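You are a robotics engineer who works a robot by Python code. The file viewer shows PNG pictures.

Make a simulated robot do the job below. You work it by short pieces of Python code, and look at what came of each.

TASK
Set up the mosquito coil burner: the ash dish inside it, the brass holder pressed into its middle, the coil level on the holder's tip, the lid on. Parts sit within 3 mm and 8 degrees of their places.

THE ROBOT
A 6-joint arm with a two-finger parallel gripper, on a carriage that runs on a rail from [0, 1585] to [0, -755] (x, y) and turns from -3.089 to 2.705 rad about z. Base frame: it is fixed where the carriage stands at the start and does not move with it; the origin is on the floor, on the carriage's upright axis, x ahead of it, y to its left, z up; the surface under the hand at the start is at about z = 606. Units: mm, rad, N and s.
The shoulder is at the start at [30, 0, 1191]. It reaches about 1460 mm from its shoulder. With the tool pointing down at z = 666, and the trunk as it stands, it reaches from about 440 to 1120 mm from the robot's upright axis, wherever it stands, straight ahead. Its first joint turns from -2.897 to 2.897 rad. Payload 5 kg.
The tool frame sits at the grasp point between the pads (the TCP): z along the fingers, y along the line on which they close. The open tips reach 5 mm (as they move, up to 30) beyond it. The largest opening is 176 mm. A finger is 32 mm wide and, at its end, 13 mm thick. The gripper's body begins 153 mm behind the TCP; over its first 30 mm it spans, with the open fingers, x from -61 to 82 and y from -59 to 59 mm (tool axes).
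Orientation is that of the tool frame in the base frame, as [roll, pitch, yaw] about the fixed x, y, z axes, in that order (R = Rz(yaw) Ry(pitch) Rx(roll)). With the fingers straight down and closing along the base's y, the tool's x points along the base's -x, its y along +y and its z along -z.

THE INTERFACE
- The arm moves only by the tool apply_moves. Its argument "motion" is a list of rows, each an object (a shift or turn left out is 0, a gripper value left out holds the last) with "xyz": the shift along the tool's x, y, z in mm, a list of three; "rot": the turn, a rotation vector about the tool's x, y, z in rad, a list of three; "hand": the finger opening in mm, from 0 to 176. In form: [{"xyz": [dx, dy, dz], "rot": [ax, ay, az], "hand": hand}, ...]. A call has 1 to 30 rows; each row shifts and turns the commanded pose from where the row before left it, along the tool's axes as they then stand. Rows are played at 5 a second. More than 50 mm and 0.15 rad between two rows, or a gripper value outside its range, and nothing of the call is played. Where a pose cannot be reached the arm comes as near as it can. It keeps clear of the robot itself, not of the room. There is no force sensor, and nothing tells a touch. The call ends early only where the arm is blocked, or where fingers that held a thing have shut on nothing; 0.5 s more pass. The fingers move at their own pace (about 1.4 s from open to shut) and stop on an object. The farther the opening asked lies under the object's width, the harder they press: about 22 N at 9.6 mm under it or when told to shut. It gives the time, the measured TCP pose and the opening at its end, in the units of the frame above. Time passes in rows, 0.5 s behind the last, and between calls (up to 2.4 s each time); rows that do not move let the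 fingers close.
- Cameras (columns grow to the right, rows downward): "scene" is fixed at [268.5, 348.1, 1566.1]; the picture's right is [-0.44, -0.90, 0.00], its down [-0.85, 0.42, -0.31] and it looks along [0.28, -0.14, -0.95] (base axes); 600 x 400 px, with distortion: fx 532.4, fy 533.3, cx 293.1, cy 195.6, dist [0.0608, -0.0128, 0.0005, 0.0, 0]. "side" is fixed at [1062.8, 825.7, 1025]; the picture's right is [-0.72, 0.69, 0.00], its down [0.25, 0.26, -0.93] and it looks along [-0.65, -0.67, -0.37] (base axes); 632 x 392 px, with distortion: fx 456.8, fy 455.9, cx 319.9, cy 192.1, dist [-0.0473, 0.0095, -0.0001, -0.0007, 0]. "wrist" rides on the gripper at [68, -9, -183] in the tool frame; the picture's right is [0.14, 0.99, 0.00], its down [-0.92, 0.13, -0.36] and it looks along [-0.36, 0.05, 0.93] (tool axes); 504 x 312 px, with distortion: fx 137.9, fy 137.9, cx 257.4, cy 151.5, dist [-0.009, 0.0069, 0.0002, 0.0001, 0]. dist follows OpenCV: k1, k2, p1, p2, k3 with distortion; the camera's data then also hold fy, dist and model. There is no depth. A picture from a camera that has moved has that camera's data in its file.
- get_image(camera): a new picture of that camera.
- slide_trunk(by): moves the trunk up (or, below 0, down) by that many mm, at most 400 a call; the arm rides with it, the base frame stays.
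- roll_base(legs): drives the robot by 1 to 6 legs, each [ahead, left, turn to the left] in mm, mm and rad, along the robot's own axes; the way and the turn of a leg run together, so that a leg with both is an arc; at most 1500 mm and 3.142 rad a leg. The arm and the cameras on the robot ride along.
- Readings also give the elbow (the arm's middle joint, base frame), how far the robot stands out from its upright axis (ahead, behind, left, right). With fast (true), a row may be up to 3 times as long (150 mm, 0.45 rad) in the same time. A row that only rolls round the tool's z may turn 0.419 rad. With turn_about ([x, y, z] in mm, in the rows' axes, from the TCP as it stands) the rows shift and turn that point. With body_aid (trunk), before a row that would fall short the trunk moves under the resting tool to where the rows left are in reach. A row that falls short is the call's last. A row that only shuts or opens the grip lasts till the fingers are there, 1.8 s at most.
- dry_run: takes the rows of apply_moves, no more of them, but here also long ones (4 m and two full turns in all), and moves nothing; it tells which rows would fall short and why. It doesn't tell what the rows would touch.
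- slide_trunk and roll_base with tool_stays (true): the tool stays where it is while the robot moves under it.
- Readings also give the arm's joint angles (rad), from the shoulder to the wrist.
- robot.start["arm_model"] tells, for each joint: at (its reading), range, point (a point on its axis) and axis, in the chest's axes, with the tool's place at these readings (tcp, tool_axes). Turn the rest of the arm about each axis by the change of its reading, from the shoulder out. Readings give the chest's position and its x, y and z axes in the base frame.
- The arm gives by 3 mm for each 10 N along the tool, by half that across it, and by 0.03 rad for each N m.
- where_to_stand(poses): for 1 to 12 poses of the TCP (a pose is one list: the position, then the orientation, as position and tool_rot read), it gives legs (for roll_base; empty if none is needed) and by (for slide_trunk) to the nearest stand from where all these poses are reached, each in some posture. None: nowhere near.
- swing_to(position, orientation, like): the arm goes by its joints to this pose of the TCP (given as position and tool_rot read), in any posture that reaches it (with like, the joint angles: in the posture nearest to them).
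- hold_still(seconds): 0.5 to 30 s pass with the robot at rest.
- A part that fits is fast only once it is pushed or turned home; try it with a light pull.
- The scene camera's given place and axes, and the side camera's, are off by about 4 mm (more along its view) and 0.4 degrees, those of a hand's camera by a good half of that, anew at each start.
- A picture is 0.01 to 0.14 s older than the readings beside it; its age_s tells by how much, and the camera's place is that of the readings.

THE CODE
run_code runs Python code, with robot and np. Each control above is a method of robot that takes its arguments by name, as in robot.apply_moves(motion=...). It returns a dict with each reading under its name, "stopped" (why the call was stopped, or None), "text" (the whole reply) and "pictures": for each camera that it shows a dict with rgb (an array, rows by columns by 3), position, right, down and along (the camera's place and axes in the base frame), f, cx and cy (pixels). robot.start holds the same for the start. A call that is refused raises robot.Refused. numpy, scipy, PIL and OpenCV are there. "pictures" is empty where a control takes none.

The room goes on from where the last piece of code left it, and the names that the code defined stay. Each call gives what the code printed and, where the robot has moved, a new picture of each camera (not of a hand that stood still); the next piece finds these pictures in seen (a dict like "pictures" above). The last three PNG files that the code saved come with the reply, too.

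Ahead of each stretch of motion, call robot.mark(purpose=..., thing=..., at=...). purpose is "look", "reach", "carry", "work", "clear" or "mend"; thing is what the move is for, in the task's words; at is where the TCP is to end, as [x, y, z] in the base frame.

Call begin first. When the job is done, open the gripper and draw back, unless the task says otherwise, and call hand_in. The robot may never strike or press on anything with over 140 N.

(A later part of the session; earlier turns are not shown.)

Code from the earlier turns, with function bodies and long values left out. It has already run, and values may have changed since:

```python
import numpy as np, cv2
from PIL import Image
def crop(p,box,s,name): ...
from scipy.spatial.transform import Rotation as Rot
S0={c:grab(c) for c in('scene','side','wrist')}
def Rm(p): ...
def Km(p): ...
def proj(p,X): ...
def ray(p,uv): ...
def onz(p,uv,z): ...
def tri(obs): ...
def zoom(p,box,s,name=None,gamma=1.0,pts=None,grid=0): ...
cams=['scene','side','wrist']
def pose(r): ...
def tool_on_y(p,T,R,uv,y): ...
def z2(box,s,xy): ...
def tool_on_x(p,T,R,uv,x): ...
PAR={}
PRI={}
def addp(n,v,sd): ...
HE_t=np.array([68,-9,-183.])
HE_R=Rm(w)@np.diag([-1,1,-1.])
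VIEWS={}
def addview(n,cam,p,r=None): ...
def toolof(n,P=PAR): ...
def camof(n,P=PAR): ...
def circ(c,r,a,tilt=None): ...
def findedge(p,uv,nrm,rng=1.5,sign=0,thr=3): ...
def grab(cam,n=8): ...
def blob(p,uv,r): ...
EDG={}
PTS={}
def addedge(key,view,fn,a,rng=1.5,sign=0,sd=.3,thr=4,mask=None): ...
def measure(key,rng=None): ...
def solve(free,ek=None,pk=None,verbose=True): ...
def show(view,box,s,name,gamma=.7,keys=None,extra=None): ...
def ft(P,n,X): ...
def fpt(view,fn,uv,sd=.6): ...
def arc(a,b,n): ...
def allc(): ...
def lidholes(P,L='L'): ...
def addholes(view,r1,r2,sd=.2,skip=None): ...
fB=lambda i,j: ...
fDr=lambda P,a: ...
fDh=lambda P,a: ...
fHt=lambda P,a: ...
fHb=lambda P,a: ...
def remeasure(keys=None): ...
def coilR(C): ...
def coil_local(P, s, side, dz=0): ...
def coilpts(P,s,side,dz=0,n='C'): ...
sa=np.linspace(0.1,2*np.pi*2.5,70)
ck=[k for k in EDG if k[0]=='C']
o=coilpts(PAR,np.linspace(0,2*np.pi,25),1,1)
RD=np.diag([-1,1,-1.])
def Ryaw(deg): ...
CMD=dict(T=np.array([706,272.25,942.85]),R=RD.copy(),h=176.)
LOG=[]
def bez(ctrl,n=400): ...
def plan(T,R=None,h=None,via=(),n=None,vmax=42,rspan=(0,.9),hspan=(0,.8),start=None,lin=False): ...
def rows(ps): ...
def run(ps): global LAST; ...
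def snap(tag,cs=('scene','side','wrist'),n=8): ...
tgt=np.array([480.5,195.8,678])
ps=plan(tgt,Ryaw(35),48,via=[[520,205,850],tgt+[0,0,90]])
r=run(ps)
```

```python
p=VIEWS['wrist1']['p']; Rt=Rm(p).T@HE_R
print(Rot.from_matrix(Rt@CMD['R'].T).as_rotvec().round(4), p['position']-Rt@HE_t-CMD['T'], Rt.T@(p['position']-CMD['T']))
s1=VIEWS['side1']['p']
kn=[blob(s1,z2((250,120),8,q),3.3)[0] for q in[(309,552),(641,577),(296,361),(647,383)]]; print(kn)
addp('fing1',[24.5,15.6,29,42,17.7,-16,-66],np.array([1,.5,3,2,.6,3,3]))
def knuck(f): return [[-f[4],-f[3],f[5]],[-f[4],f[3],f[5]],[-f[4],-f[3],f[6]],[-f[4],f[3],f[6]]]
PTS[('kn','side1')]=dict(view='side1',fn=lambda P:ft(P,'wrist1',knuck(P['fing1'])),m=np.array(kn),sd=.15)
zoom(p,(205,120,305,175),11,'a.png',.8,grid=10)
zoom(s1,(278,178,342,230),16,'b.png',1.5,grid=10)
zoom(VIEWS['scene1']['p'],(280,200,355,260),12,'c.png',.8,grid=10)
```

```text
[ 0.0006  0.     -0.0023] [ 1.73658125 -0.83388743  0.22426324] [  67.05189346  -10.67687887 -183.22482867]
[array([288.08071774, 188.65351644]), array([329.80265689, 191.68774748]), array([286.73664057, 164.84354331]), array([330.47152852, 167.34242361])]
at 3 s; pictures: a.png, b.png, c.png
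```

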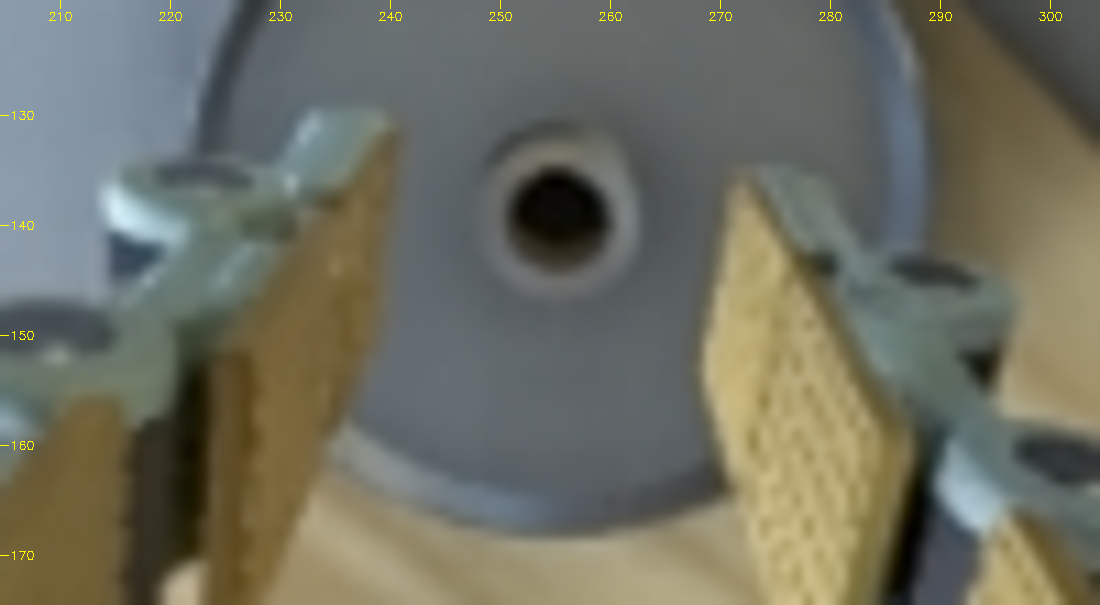

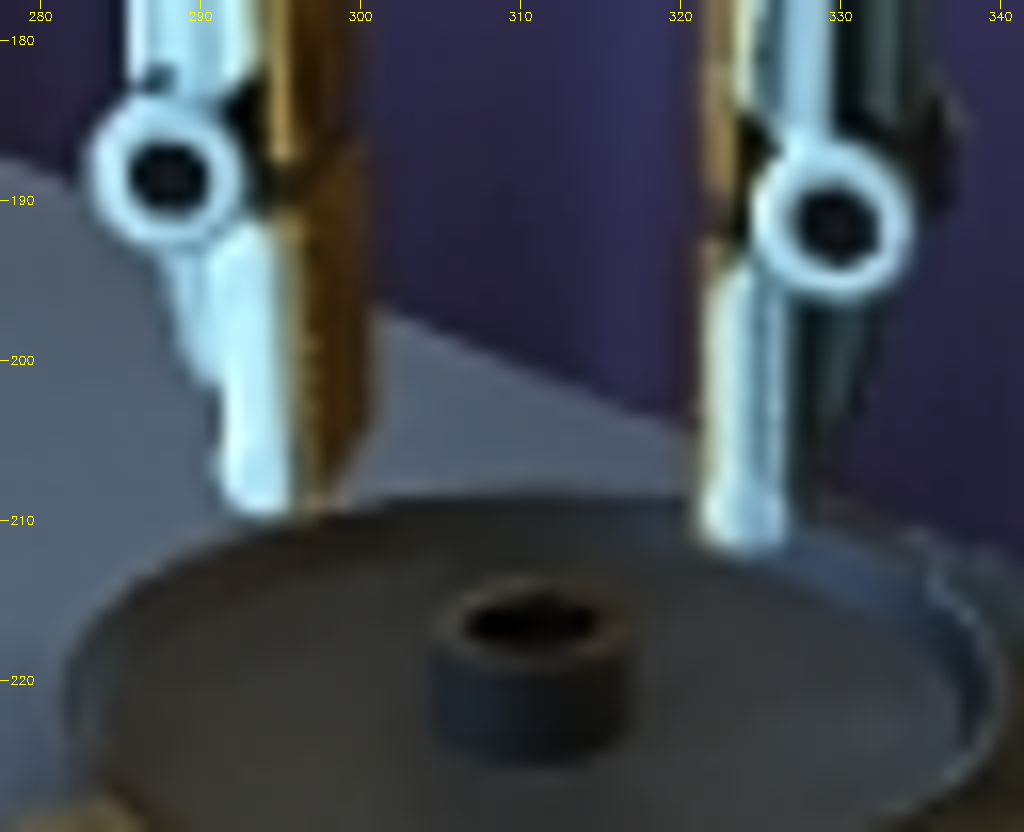

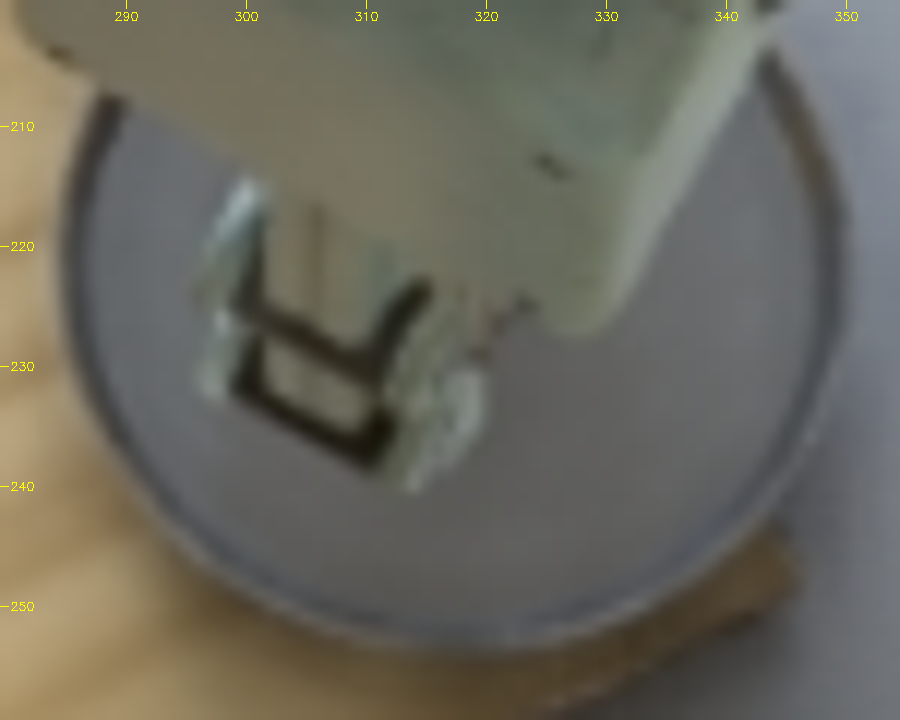

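```python
def blendR(n):
    v=VIEWS[n]; Rt=Rm(v['p']).T@HE_R
    v['R']=Rot.from_matrix([v['R'],Rt]).mean(weights=[1,2]).as_matrix()
blendR('wrist1')
PTS[('pad','wrist1')]=dict(view='wrist1',fn=lambda P:(lambda f:ft(P,'wrist1',[[f[1],-f[0],f[2]],[-f[1],-f[0],f[2]],[f[1],f[0],f[2]],[-f[1],f[0],f[2]]]))(P['fing1']),m=z2((205,120),11,[(403,122),(384,325),(729,172),(700,372)]),sd=.6)
PTS[('kn','wrist1')]=dict(view='wrist1',fn=lambda P:ft(P,'wrist1',np.array(knuck(P['fing1']))[:2]*[-1,1,1]),m=z2((205,120),11,[(203,177),(932,272)]),sd=.3)
PTS[('tip','side1')]=dict(view='side1',fn=lambda P:(lambda f:ft(P,'wrist1',[[-f[1],-f[0]-6,f[2]],[-f[1],f[0]+6,f[2]]]))(P['fing1']),m=z2((278,178),16,[(268,517),(742,552)]),sd=.4)
addedge(('Dr','wrist1'),'wrist1',fDr,np.r_[arc(125,290,26),arc(5,55,8)],sd=.45,rng=1.2); addedge(('Dh','wrist1'),'wrist1',fDh,arc(0,360,14),sign=1,sd=.3)
addedge(('Bo','wrist1'),'wrist1',fB(0,2),arc(90,170,12)); addedge(('Bb','wrist1'),'wrist1',fB(0,6),arc(185,235,8)); addedge(('Bi','wrist1'),'wrist1',fB(1,2),arc(200,245,8),sign=1)
for v,r_ in(('wrist1',3),('wrist0',2.6),('scene0',4)):
    c=camof(v); PTS[('sock',v)]=dict(view=v,fn=lambda P:P['p_sock'],m=blob(c,proj(c,PAR['p_sock'])[0],r_)[0],sd=.25)
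solve(list(PAR),verbose=['cam_scene','cam_side','cam_wrist','tool_wrist1','fing0','fing1','Di','Dd','B','Bd','H','Hd','C','p_c1','p_c2'])
T,R=toolof('wrist1'); print(T,R.T@(PAR['Di']-T))
show('wrist1',(205,95,385,245),6,'a.png')
```

```text
cam_scene [ 2.0688 -0.5671  4.6223  0.0007  0.0035  0.0015] +- [1.4  1.39 1.48 0.   0.   0.  ]
cam_side [-0.3731 -0.8292  1.3448  0.0042 -0.0028 -0.0012] +- [1.28 1.25 1.37 0.   0.   0.  ]
cam_wrist [ 2.5721  2.0221  1.2101 -0.0001 -0.0004 -0.0016] +- [0.42 0.51 0.87 0.   0.   0.  ]
p_c1 [734.414 498.542 612.751] +- [0.85 0.86 1.11]
p_c2 [733.413 168.831 611.036] +- [0.75 0.88 1.24]
fing0 [ 88.931  15.661   4.313 106.323  17.612 -41.025 -91.131] +- [0.41 0.37 0.97 0.63 0.56 0.98 1.  ]
B [489.513 420.075] +- [0.49 0.49]
Bd [ 67.849  63.632 669.245   8.08    4.051 635.183 617.595 616.   ] +- [0.13 0.12 0.82 0.15 0.16 0.98 0.86 4.  ]
Di [480.533 196.788 629.38 ] +- [0.39 0.39 0.92]
Dd [ 60.429  -9.11   13.      8.178 -15.     54.   ] +- [0.14 0.4  2.   0.12 3.   4.  ]
H [519.375 314.946 611.5  ] +- [0.43 0.43 0.01]
Hd [10.596 27.849 15.714  4.    38.     1.8  ] +- [0.13 0.86 0.89 1.   3.   1.  ]
C [686.274 194.277 622.717   0.22    0.005  -0.938] +- [0.4  0.45 0.89 0.01 0.01 0.02]
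tool_wrist1 [-0.0027 -0.1125 -0.1019 -0.001   0.0001 -0.0001] +- [0.28 0.28 0.28 0.   0.   0.  ]
fing1 [ 24.216  15.591  29.833  42.204  17.353 -15.902 -66.128] +- [0.39 0.36 1.01 0.19 0.38 0.9  0.89]
[479.89732906 196.28749323 677.9981417 ] [-0.86278721  0.04248568 48.61676173]
at 3 s; pictures: a.png
```

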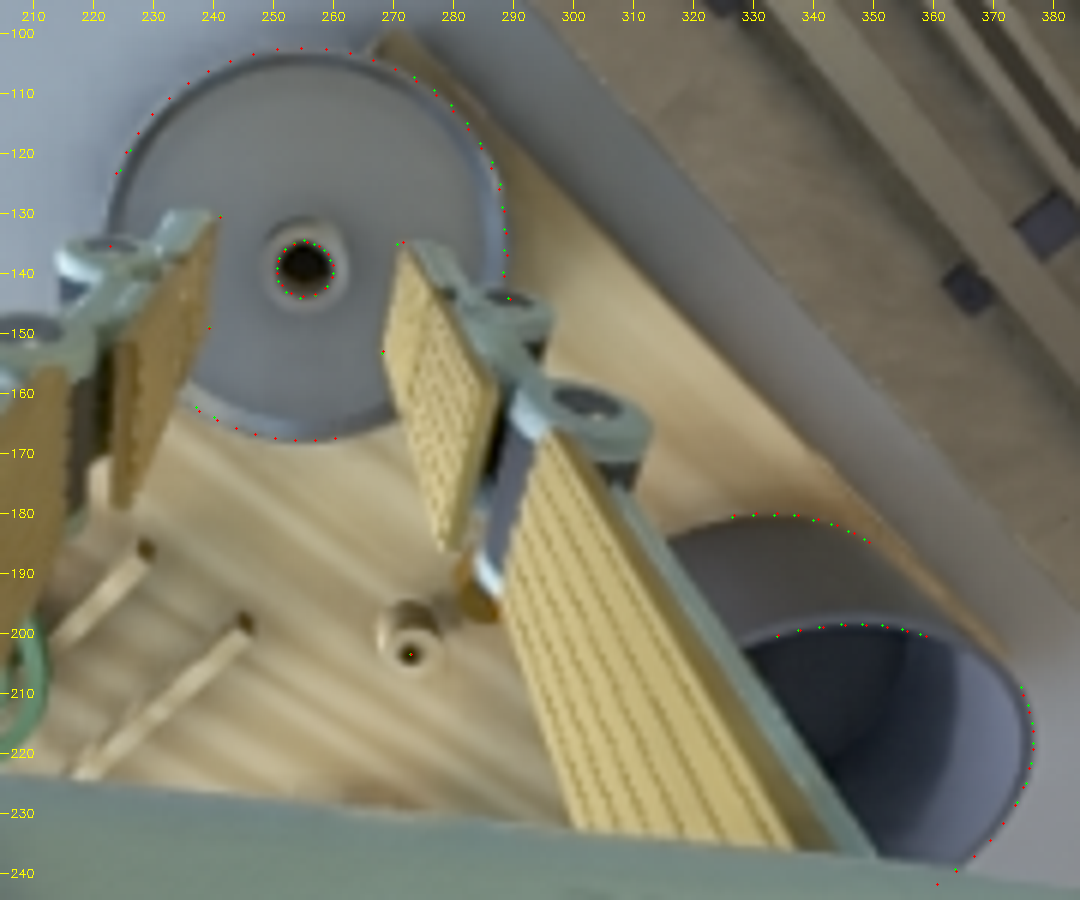

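```python
ps=plan([480.8,196.4,647.5],h=38,n=4); ps.append(dict(ps[-1],h=15))
r=run(ps); snap('2',('side','wrist'))
show('side2',(270,180,350,245),12,'a.png',extra=allc())
show('wrist2',(205,100,305,190),10,'b.png',extra=allc())
```

```text
t 5.1 stopped None pos [482.2 195.7 648.4] err [ 1.4 -0.7  0.9] roterr [-0.001   0.0042 -0.0013] w 25.1
cam in tool [  68.63   -9.26 -183.24] [ 0.0004 -0.0027 -0.0006]
at 5 s; pictures: scene, wrist, side, a.png, b.png
```

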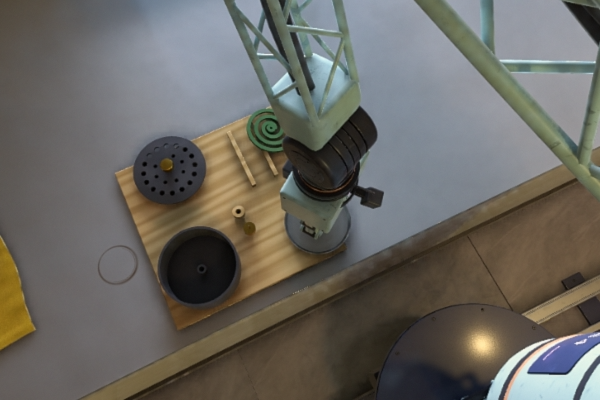

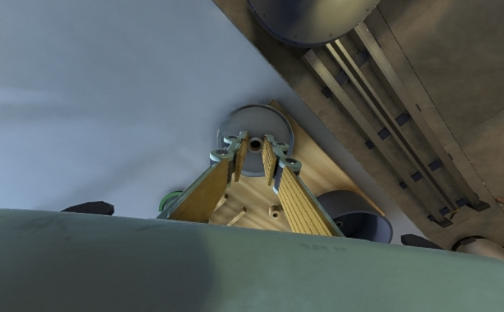

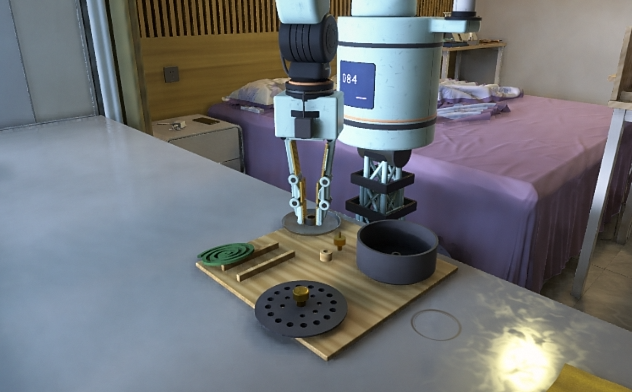

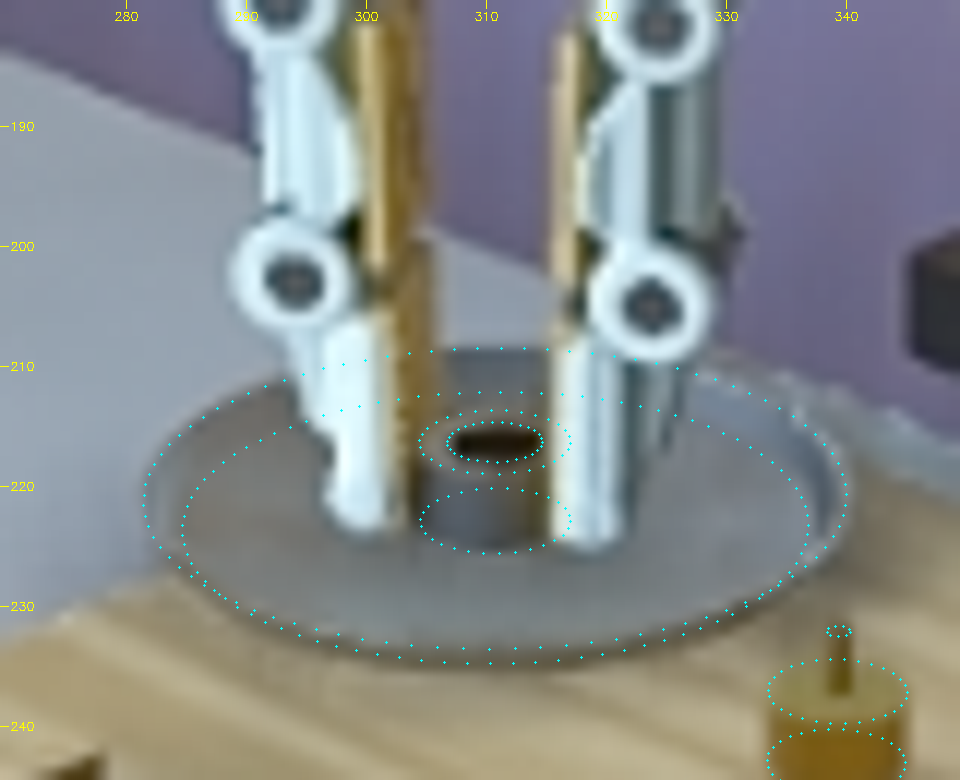

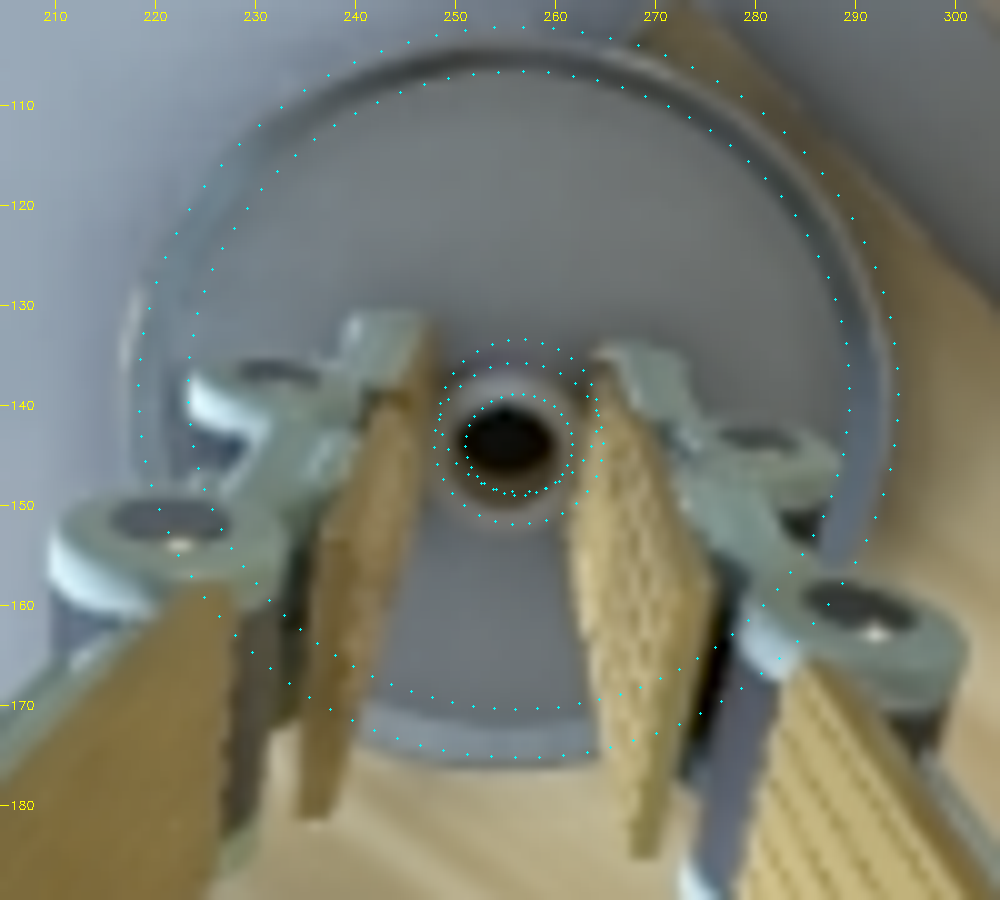

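```python
cmds={'wrist0':dict(T=np.array([706,272.25,942.85]),R=RD),'wrist1':LOG[0][0],'wrist2':LOG[1][0]}
rds={'wrist0':robot.start,'wrist1':LOG[0][1],'wrist2':LOG[1][1]}
am=robot.start['arm_model']
def fk(r):
    T=np.array(am['tcp'],float); R=np.array(am['tool_axes'],float).T
    for i in range(6,-1,-1):
        ax=np.array(am['axis'][i],float)
        if not ax.any(): continue
        Q=Rot.from_rotvec(ax/np.linalg.norm(ax)*(r['joint angles'][i]-am['at'][i])).as_matrix(); T=Q@(T-am['point'][i])+am['point'][i]; R=Q@R
    return T+[0,0,1191],R
for n,c in cmds.items():
    p=VIEWS[n]['p']; Rt=Rm(p).T@HE_R
    print(n,'rot',Rot.from_matrix(Rt@c['R'].T).as_rotvec().round(4),'campos-cmd',(p['position']-c['R']@HE_t-c['T']).round(2),'tcp-cmd',(p['position']-Rt@HE_t-c['T']).round(2),'read',(pose(rds[n])[0]-c['T']).round(2),'fk',(fk(rds[n])[0]-c['T']).round(2),rds[n]['chest position'],rds[n]['robot x, y, heading'])
print(seen['wrist']['position'],VIEWS['wrist2']['p']['position'])
```

```text
wrist0 rot [0. 0. 0.] campos-cmd [ 0.8  -1.95  0.65] tcp-cmd [ 0.8  -1.95  0.65] read [-0.1   0.15 -0.05] fk [ 0.34 -0.61 -0.52] [-0.1, -1.6, 1190.2] [-0.9, 0.5, -0.001]
wrist1 rot [ 0.0006  0.     -0.0023] campos-cmd [ 1.64 -0.82  0.2 ] tcp-cmd [ 1.74 -0.83  0.22] read [-0.6  0.6  0.1] fk [ 0.68 -0.56  0.  ] [0.0, -1.6, 1190.2] [-0.9, 0.5, -0.001]
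wrist2 rot [ 0.0002  0.0018 -0.0007] campos-cmd [ 1.74 -1.02  1.4 ] tcp-cmd [ 1.45 -1.02  1.32] read [ 1.4 -0.7  0.9] fk [ 0.74 -0.97  0.28] [-0.1, -1.6, 1190.2] [-0.9, 0.5, -0.001]
[432.  149.  831.9] [432.  149.  831.9]
at 5 s; pictures: none, as the robot has not moved
```

```python
COFF=np.array([1.1,-1.1,0.6])
def settool(n,c,r,sd=.5):
    v=VIEWS[n]; p=v['p']; Rt=Rm(p).T@HE_R; T,R=pose(r)
    v['T']=.6*c['T']+.2*T+.2*(p['position']-Rt@HE_t-COFF); v['R']=Rot.from_matrix([c['R'],R,Rt]).mean(weights=[3,1,1]).as_matrix(); v['cmd']=dict(c)
    addp('tool_'+n,np.zeros(6),np.array([sd,sd,sd,.0015,.0015,.0015]))
for n in cmds: settool(n,cmds[n],rds[n])
def snap(tag,cs=('scene','side','wrist'),n=8):
    for c in cs: addview(c+tag,c,grab(c,n),LAST)
    if 'wrist' in cs: settool('wrist'+tag,CMD,LAST)
tgt=np.array([489.5,420.2,716])
robot.mark(purpose='carry',thing='ash dish',at=[489.5,420.2,653])
ps=plan(tgt,via=[CMD['T']+[0,0,130],[482,220,770],tgt+[0,-10,60]],n=14)
print(np.array([p['T'] for p in ps]).round(0))
r=run(ps); snap('3')
show('side3',(345,170,450,290),9,'a.png',extra=allc())
show('wrist3',(205,95,305,190),10,'b.png',extra=allc())
```

```text
[[481. 196. 652.]
 [481. 197. 665.]
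 [481. 198. 686.]
 [481. 202. 711.]
 [482. 215. 738.]
 [483. 242. 756.]
 [484. 275. 763.]
 [485. 310. 763.]
 [487. 342. 759.]
 [488. 372. 753.]
 [489. 396. 743.]
 [489. 412. 732.]
 [489. 419. 721.]
 [490. 420. 716.]]
t 6.9 stopped stopped in row 7: the held thing left the tool; the commanded pose is now the measured one pos [482.9 268.4 761.7] err [  -6.6 -151.8   45.7] roterr [-0.0056  0.0034 -0.0043] w 14.7
time: 6.9
position: [482.9, 268.4, 761.7]
tool_rot: [-3.139, -0.006, -2.535]
width: 14.7
joint angles: [-0.538, 0.887, 0.0, 2.356, 0.038, -0.094, -0.108]
elbow: [484.4, 272.8, 1569.1]
joints allow a turn about the tool's z of: [3.142, -2.967]
trunk travel left (down, up): [-158.0, 192.0]
robot x, y, heading: [-0.9, 0.5, -0.001]
stands out: [588.0, 247.0, 1815.0, 985.0]
chest position: [0.0, -2.0, 1190.1]
chest axes: [[1.0, -0.0002, -0.0001], [0.0002, 1.0, 0.0003], [0.0001, -0.0003, 1.0]]
stopped in row 7: the held thing left the tool; the commanded pose is now the measured one
at 7 s; pictures: scene, wrist, side, a.png, b.png
```

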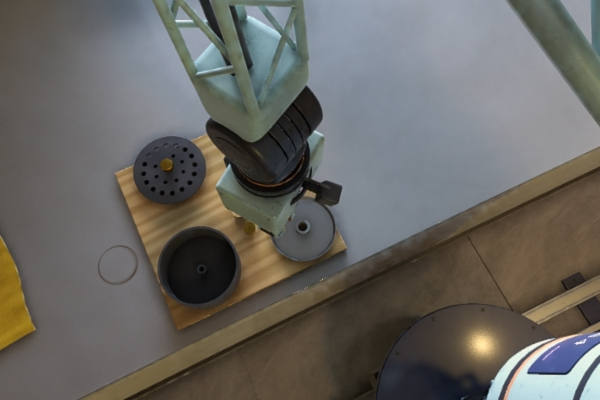

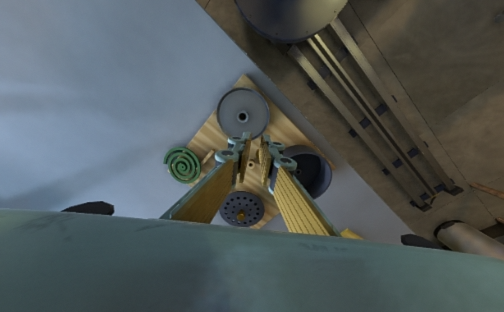

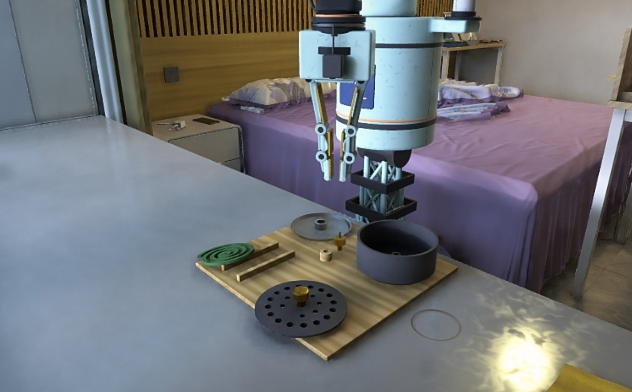

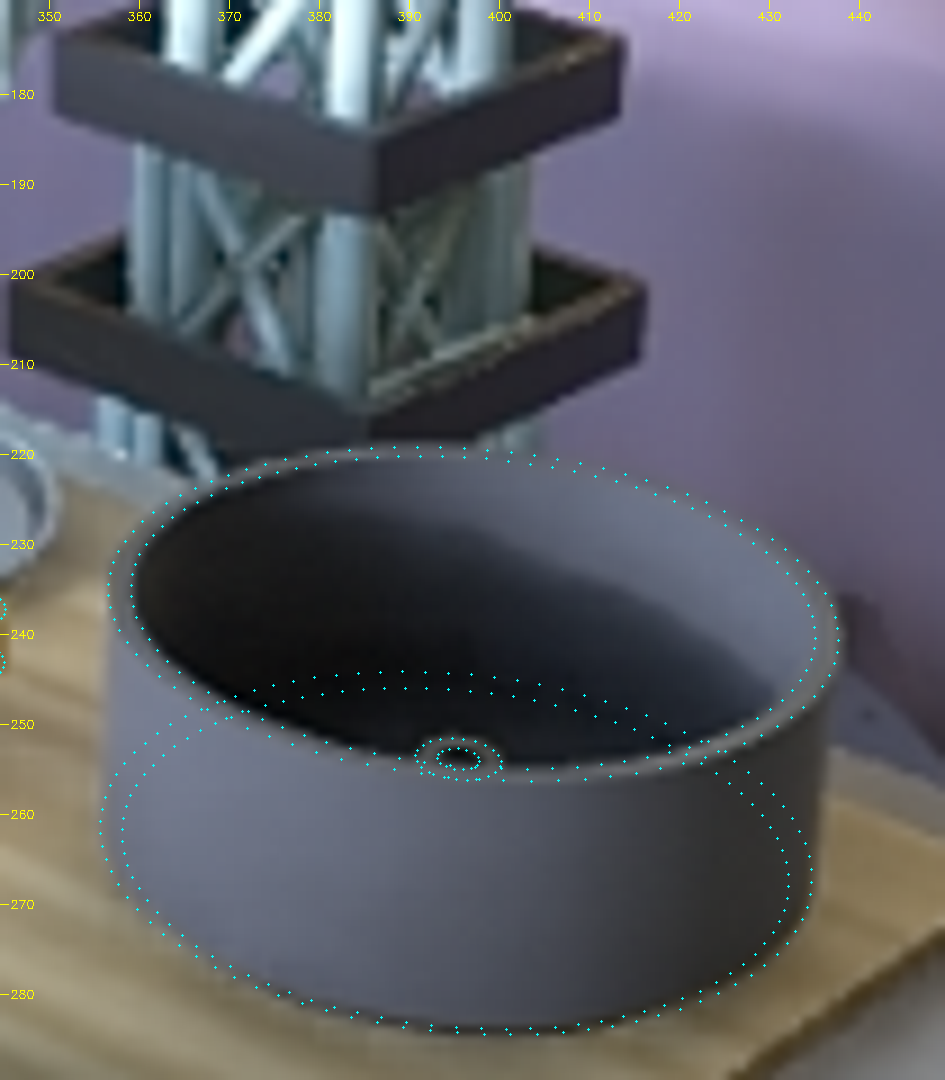

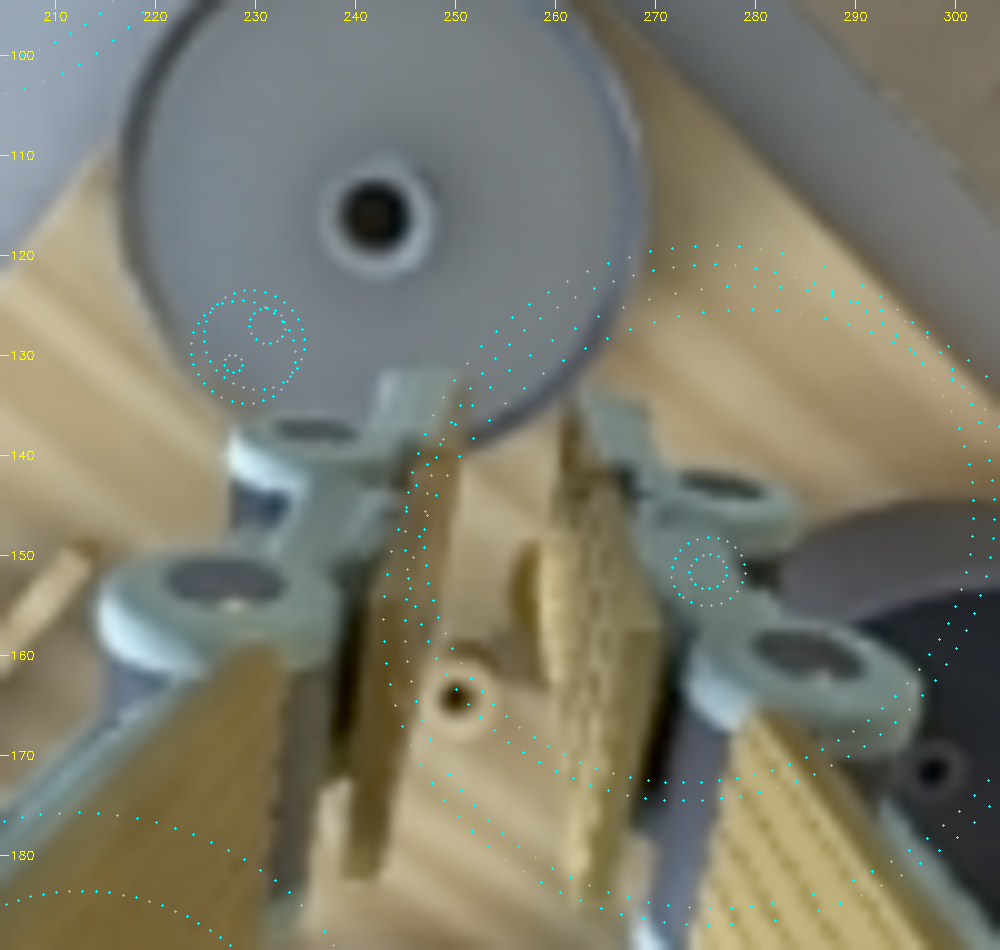

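```python
T,R=pose(r); CMD.update(T=T,R=R,h=15.)
settool('wrist3',CMD,LAST,1.5); PRI['tool_wrist3'][1][3:]=.004
print(fk(r)[0],VIEWS['wrist3']['T'])
s3=camof('scene3'); d3=camof('side3'); w3=camof('wrist3')
X,rr=tri([(s3,blob(s3,(303,227),6)[0]),(d3,blob(d3,(321,220.5),4)[0]),(w3,blob(w3,(242,116),5)[0])]); print(X,rr)
addp('Di3',X,10)
fDr3=lambda P,a:circ(P['Di3']+[0,0,P['Dd'][1]],P['Dd'][0],a); fDh3=lambda P,a:circ(P['Di3'],P['Dd'][3],a)
addedge(('Dr','wrist3'),'wrist3',fDr3,arc(95,350,36),sd=.45); addedge(('Dh','wrist3'),'wrist3',fDh3,arc(0,360,12),sign=1)
addedge(('DH','wrist3'),'wrist3',lambda P,a:circ(P['Di3'],P['Dd'][2],a),arc(-70,140,12),sign=-1)
addedge(('Dr','scene3'),'scene3',fDr3,arc(110,300,26),sd=.45); addedge(('Dh','scene3'),'scene3',fDh3,arc(0,360,12),sign=1)
addedge(('Dr','side3'),'side3',fDr3,arc(100,430,36),sd=.45); addedge(('Dh','side3'),'side3',fDh3,arc(0,360,10),sign=1,sd=.4)
print(addholes('wrist3',2.6,2.2,skip=lambda uv:uv[0]>262 or uv[1]>222))
c=camof('wrist3')
PTS[('sock','wrist3')]=dict(view='wrist3',fn=lambda P:P['p_sock'],m=blob(c,(250,164.2),2.8)[0],sd=.25)
PTS[('boss','wrist3')]=dict(view='wrist3',fn=lambda P:np.r_[P['B'],P['Bd'][5]],m=blob(c,(297.7,171.6),2.6)[0],sd=.2)
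addedge(('Bo','wrist3'),'wrist3',fB(0,2),arc(60,170,16))
for sd_ in(1,-1): addedge(('C',sd_,'wrist3'),'wrist3',lambda P,a,q=sd_:coilpts(P,a,q),sa,rng=.9,sd=.4,mask=lambda uv:uv[:,0]+uv[:,1]<366)
fr=['Di3','tool_wrist3','Dd']; k3=[k for k in EDG if k[-1].endswith('3')]
solve(fr,verbose=False); remeasure(k3)
solve([n for n in PAR if n!='tool_wrist2'],verbose=['cam_wrist','tool_wrist1','tool_wrist3','fing1','Di','Di3','Dd','B','Bd','H','Hd','C','Cd','p_c1','p_c2'])
show('wrist3',(150,70,345,235),6,'a.png')
A=zoom(S0['side'],(185,195,465,365),3); B_=zoom(d3,(185,195,465,365),3)
Image.fromarray(np.vstack([B_,np.clip(abs(A.astype(int)-B_)*3,0,255).astype(np.uint8)])).save('b.png')
zoom(d3,(285,110,375,245),9,'c.png',1.0,grid=10)
```

```text
[482.8999401 268.7676639 760.9790476] [483.00286961 268.35616704 761.65515824]
[481.77307534 226.42153743 628.84830026] [array([ 0.3, -0.1]), array([-0.3,  0. ]), array([0.4, 0.2])]
19
cam_wrist [ 2.397   2.0409  1.3211  0.0003 -0.0009 -0.0009] +- [0.42 0.51 0.91 0.   0.   0.  ]
p_c1 [734.521 498.184 612.84 ] +- [0.9  0.93 1.12]
p_c2 [733.801 168.704 611.17 ] +- [0.82 0.92 1.25]
B [489.703 419.512] +- [0.56 0.59]
Bd [ 67.845  63.612 669.103   8.079   4.049 635.176 617.484 616.   ] +- [0.15 0.14 0.84 0.15 0.16 0.97 0.88 4.  ]
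Di [481.04  196.291 629.244] +- [0.5  0.49 0.92]
Dd [ 60.455  -9.06   12.776   8.154 -15.     54.   ] +- [0.14 0.29 0.23 0.09 3.   4.  ]
H [519.708 314.468 611.5  ] +- [0.51 0.52 0.01]
Hd [10.597 27.769 15.629  4.    38.     1.8  ] +- [0.13 0.88 0.91 1.   3.   1.  ]
C [686.757 194.046 622.902   0.221   0.004  -0.937] +- [0.5  0.52 0.9  0.01 0.01 0.02]
Cd [52.83  14.174  7.46   4.5  ] +- [0.17 0.08 0.12 1.5 ]
tool_wrist1 [-0.2044 -0.146  -0.175  -0.0008  0.0002 -0.0004] +- [0.43 0.42 0.43 0.   0.   0.  ]
fing1 [ 24.231  15.58   29.727  42.219  17.272 -15.952 -66.177] +- [0.39 0.36 1.02 0.21 0.39 0.91 0.91]
tool_wrist3 [ 0.0788  0.3209 -0.3288  0.0003  0.0023 -0.0001] +- [0.53 0.55 0.54 0.   0.   0.  ]
Di3 [482.24  226.571 629.423] +- [0.51 0.5  0.92]
at 7 s; pictures: a.png, b.png, c.png
```

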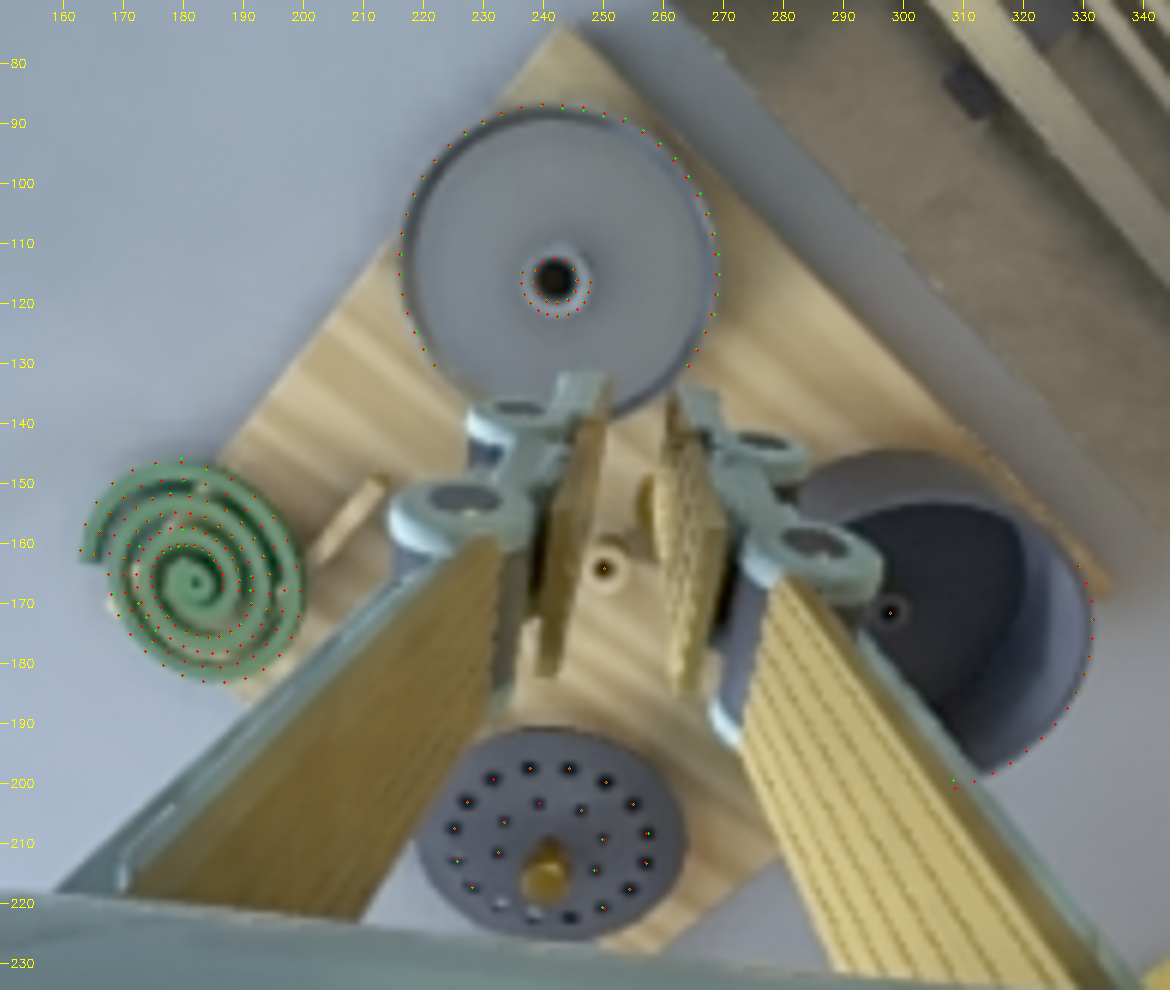

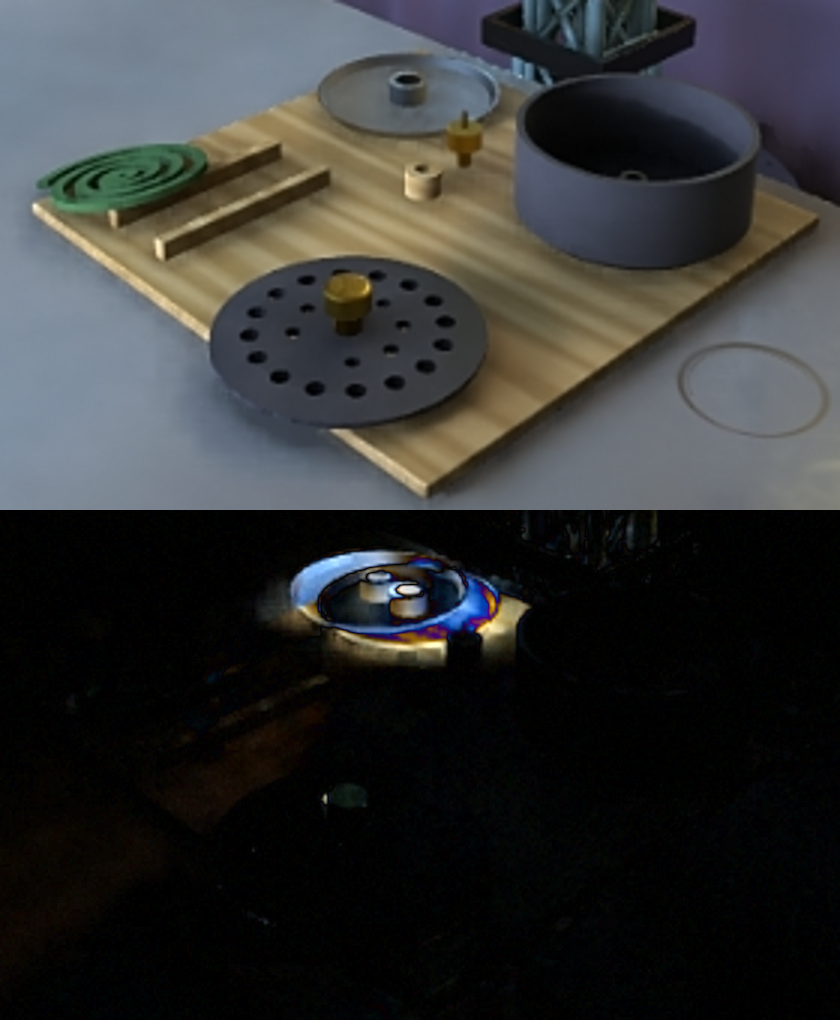

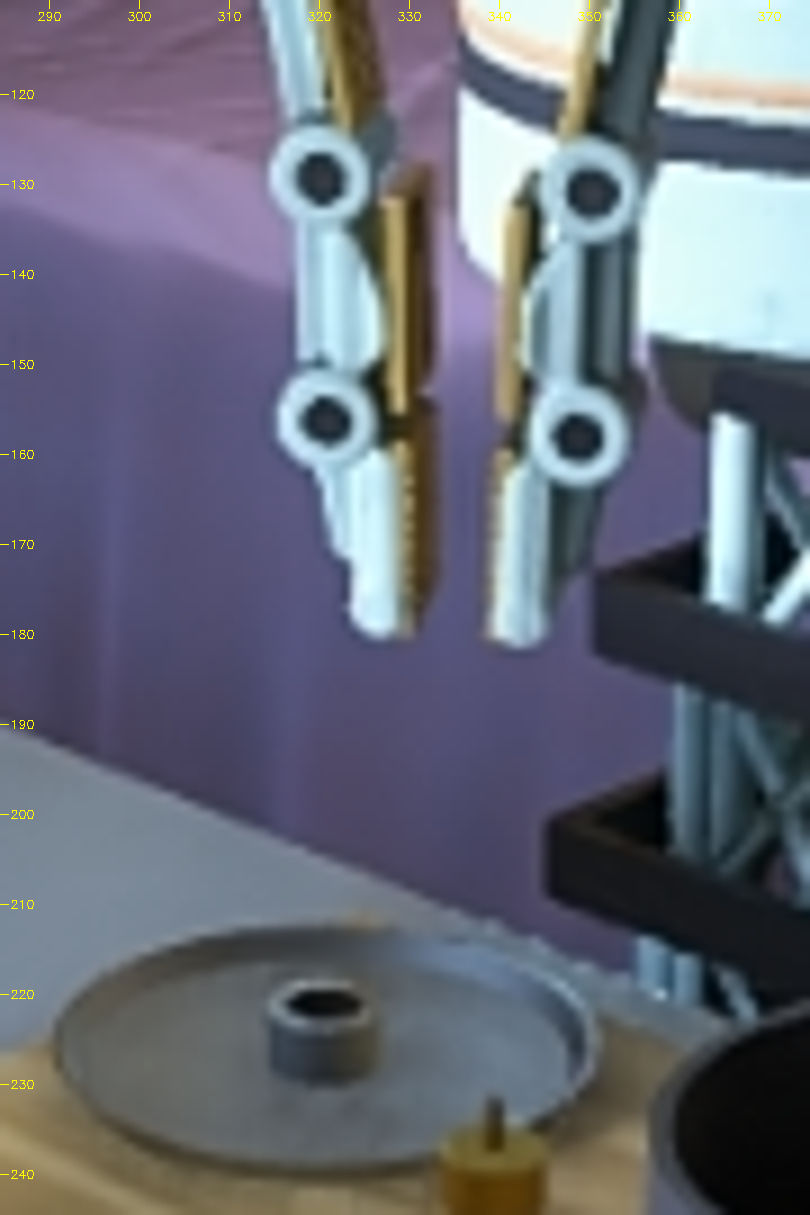

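```python
def fingfit(tag,wd,zt=29):
    n='fing'+tag; addp(n,[wd/2,15.6,zt,wd/2+18,17.3,zt-45.7,zt-95.9,wd/2+18,0],np.array([1,.1,3,3,.1,3,3,3,1.]))
    kk=lambda f:np.array([[-f[4],-f[3],f[5]],[-f[4],f[3],f[5]],[-f[4],-f[7],f[6]],[-f[4],f[7],f[6]]])+[0,f[8],0]
    c=camof('side'+tag); U=proj(c,ft(PAR,'wrist'+tag,kk(PAR[n]))); sc=456/np.linalg.norm(c['position']-toolof('wrist'+tag)[0])
    PTS[('kn','side'+tag)]=dict(view='side'+tag,fn=lambda P:ft(P,'wrist'+tag,kk(P[n])),m=np.array([blob(c,u,7*sc)[0] for u in U]),sd=.12)
    for i in range(4):
        def f(P,a,i=i):
            k=kk(P[n])[i]*[-1,1,1]; rr=P['kr'][i//2]; return ft(P,'wrist'+tag,k+np.c_[0*a,rr*np.cos(a),rr*np.sin(a)])
        addedge(('kn',i,'wrist'+tag),'wrist'+tag,f,arc(0,360,12),rng=1.3,sd=.3,sign=1)
    return n
addp('kr',[5.3,5.3],1)
for t,wd in(('2',25.1),('3',15)): fingfit(t,wd)
del PTS[('kn','wrist1')]; PTS.pop(('pad','wrist1')); PTS.pop(('tip','side1')); fingfit('1',48,29.8)
PTS[('pad','wrist1')]=dict(view='wrist1',fn=lambda P:(lambda f:ft(P,'wrist1',[[f[1],-f[0],f[2]],[-f[1],-f[0],f[2]],[f[1],f[0],f[2]],[-f[1],f[0],f[2]]]))(P['fing1']),m=z2((205,120),11,[(403,122),(384,325),(729,172),(700,372)]),sd=.6)
PTS[('tip','side1')]=dict(view='side1',fn=lambda P:(lambda f:ft(P,'wrist1',[[-f[1],-f[0]-6,f[2]],[-f[1],f[0]+6,f[2]]]))(P['fing1']),m=z2((278,178),16,[(268,517),(742,552)]),sd=.4)
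PRI['fing1'][1][8]=PRI['fing3'][1][8]=.1
addp('Di2',[*PAR['Di'],0,0],np.array([3,3,3,.05,.05]))
fDr2=lambda P,a:circ([0,0,P['Dd'][1]],P['Dd'][0],a)@Rot.from_rotvec([*P['Di2'][3:],0]).as_matrix().T+P['Di2'][:3]
addedge(('Dr','wrist2'),'wrist2',fDr2,np.r_[arc(115,300,30),arc(10,45,6)],sd=.45,rng=1.2); addedge(('Dr','side2'),'side2',fDr2,arc(-90,180,30),sd=.45,rng=1.2)
c=camof('wrist2'); PTS[('sock','wrist2')]=dict(view='wrist2',fn=lambda P:P['p_sock'],m=blob(c,proj(c,PAR['p_sock'])[0],3)[0],sd=.25)
addedge(('Bo','wrist2'),'wrist2',fB(0,2),arc(110,170,12)); addedge(('Bb','wrist2'),'wrist2',fB(0,6),arc(185,235,8))
fr=['fing1','fing2','fing3','kr','Di2','tool_wrist2']
solve(fr,verbose=False); remeasure([k for k in EDG if k[0]=='kn' or k[-1].endswith('2')])
solve(list(PAR),verbose=fr+['cam_wrist','Di','Di3','B','H'])
show('wrist2',(205,100,305,190),10,'a.png')
A=zoom(S0['side'],(275,195,345,240),12); B_=zoom(camof('side2'),(275,195,345,240),12)
Image.fromarray(np.vstack([A,B_])).save('b.png')
```

```text
cam_wrist [ 2.5809  1.8913  1.8009  0.0006 -0.0004 -0.0002] +- [0.2  0.31 0.73 0.   0.   0.  ]
B [489.821 419.366] +- [0.41 0.49]
Di [481.199 196.396 629.341] +- [0.38 0.37 0.79]
H [519.82  314.447 611.5  ] +- [0.4  0.42 0.01]
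fing1 [ 24.11   15.598  29.973  42.023  17.313 -15.715 -65.676  43.239   0.002] +- [0.38 0.1  0.91 0.16 0.09 0.74 0.73 0.14 0.08]
tool_wrist2 [-0.1324 -0.147  -0.4327 -0.0005 -0.0002  0.0005] +- [0.35 0.35 0.36 0.   0.   0.  ]
Di3 [482.382 226.693 629.542] +- [0.39 0.39 0.79]
kr [5.165 5.343] +- [0.09 0.06]
fing2 [ 12.55   15.6    29.     30.25   17.276 -16.664 -66.527  31.55    0.118] +- [1.   0.1  3.   0.16 0.09 0.75 0.74 0.12 0.13]
fing3 [  7.5    15.6    29.     25.364  17.274 -17.456 -67.431  26.604   0.011] +- [1.   0.1  3.   0.12 0.09 0.74 0.73 0.12 0.08]
Di2 [481.953 197.194 629.866  -0.004   0.006] +- [0.45 0.42 0.85 0.01 0.01]
at 7 s; pictures: a.png, b.png
```

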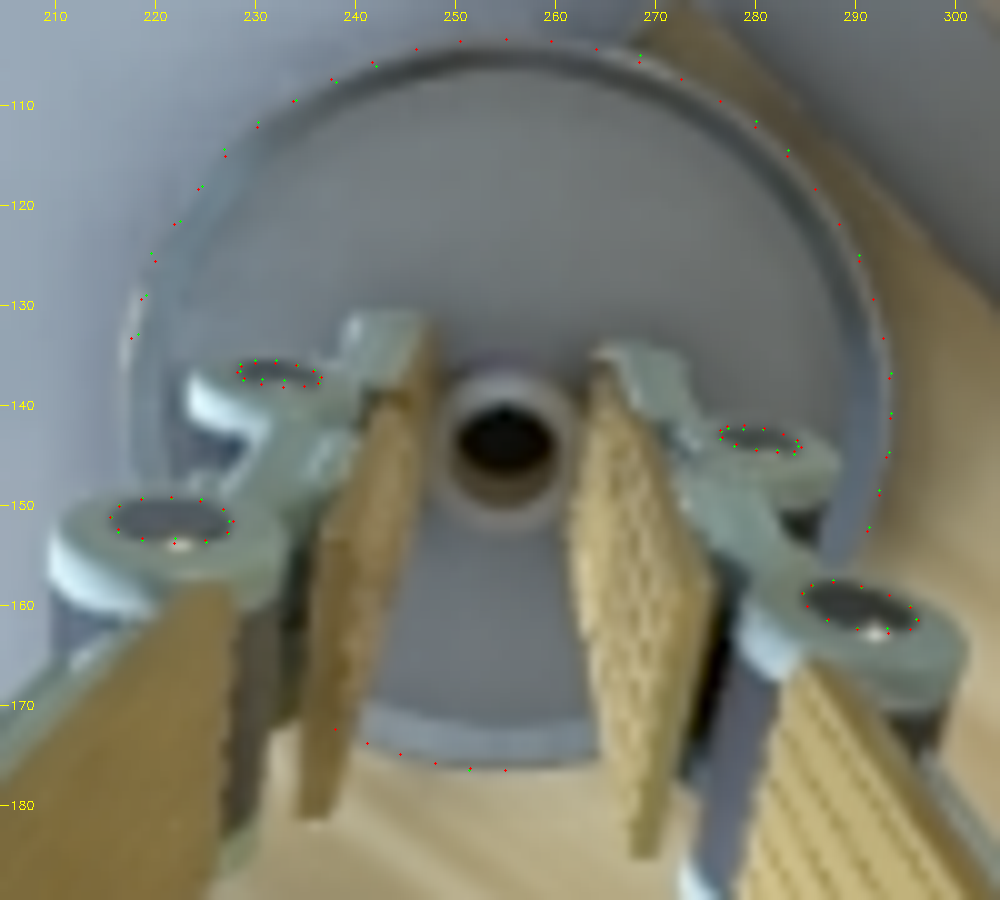

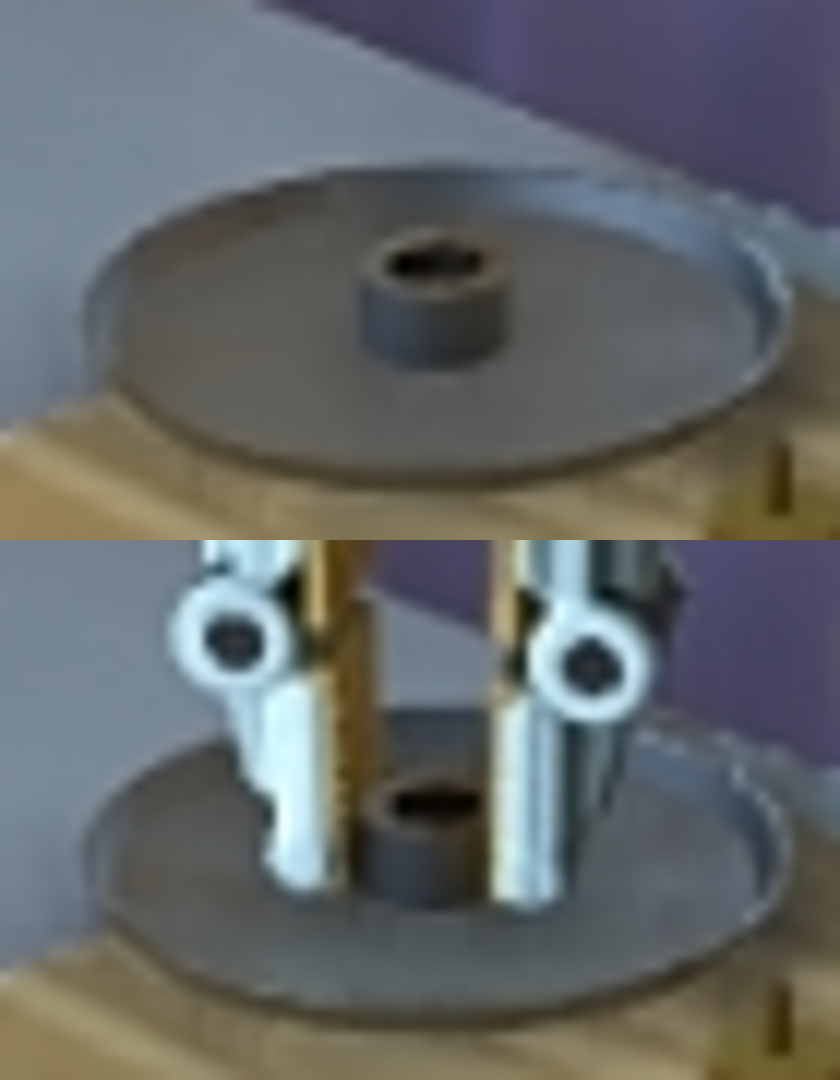

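```python
def run(ps):
    global LAST
    r=robot.apply_moves(motion=rows(ps)); CMD.update(ps[-1]); LAST=r; T,R=pose(r); LOG.append((dict(CMD),r))
    print('t',r['time'],'stopped',r['stopped'],'pos',T,'err',(T-CMD['T']).round(2),'roterr',Rot.from_matrix(R@CMD['R'].T).as_rotvec().round(4),'w',r['width'])
    if r['stopped'] or 'short' in r['text']:
        print(r['text']); CMD.update(T=T,R=R)
    return r
T,R=toolof('wrist3'); CMD.update(T=T,R=R); print(T,Rot.from_matrix(R@Ryaw(35).T).as_rotvec())
robot.mark(purpose='mend',thing='ash dish',at=[482.4,226.7,646])
tgt=np.array([482.4,226.7,664])
r=run(plan(tgt,Ryaw(35),42,via=[tgt+[0,0,55]],n=7)); snap('4'); settool('wrist4',CMD,LAST,1.2); PRI['tool_wrist4'][1][3:]=.004
fingfit('4',42,29.9); PRI['fing4'][1][8]=.1
addedge(('Dr','wrist4'),'wrist4',fDr3,np.r_[arc(125,290,26),arc(10,50,8)],sd=.45,rng=1.8); addedge(('Dh','wrist4'),'wrist4',fDh3,arc(100,330,10),sign=1,sd=.3)
c=camof('wrist4'); PTS[('sock','wrist4')]=dict(view='wrist4',fn=lambda P:P['p_sock'],m=blob(c,proj(c,PAR['p_sock'])[0],3)[0],sd=.25)
addedge(('Bo','wrist4'),'wrist4',fB(0,2),arc(100,170,12),rng=2); addedge(('Bb','wrist4'),'wrist4',fB(0,6),arc(185,235,8),rng=2)
def keys(tag): 
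    vs={c+tag for c in cams}; return [k for k,e in EDG.items() if e['view'] in vs],[k for k,e in PTS.items() if e['view'] in vs]
def local(tag,fr,it=2):
    for i in range(it):
        solve(fr,*keys(tag),verbose=False); remeasure(keys(tag)[0])
    solve(fr,*keys(tag))
    T,R=toolof('wrist'+tag); c=VIEWS['wrist'+tag]['cmd']; print('tool',T.round(2),'-cmd',(T-c['T']).round(2),Rot.from_matrix(R@c['R'].T).as_rotvec().round(4))
PRI['fing4'][0][5:7]=PAR['fing1'][5:7]-.1; PRI['fing4'][1][5:7]=.2
local('4',['tool_wrist4','fing4'])
T,R=toolof('wrist4'); print(R.T@(PAR['Di3']-T))
show('wrist4',(205,95,385,245),6,'a.png')
```

```text
[483.14130364 268.81950286 761.50999477] [-0.00602633  0.00503311 -0.00510363]
t 8.7 stopped None pos [481.8 227.  664. ] err [-0.6  0.3  0. ] roterr [ 0.001  -0.0042 -0.0003] w 41.7
tool_wrist4 [-0.0013 -0.3981 -0.3171  0.0006 -0.002  -0.0017] +- [0.16 0.16 0.23 0.   0.   0.  ]
fing4 [ 21.     15.6    29.9    39.04   17.293 -15.814 -65.687  40.305   0.055] +- [1.   0.1  3.   0.14 0.07 0.16 0.15 0.11 0.07]
tool [482.2  226.14 663.76] -cmd [-0.2  -0.56 -0.24] [ 0.0007 -0.0042 -0.002 ]
[-0.33042869  0.41520751 34.2146228 ]
at 9 s; pictures: scene, wrist, side, a.png
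```

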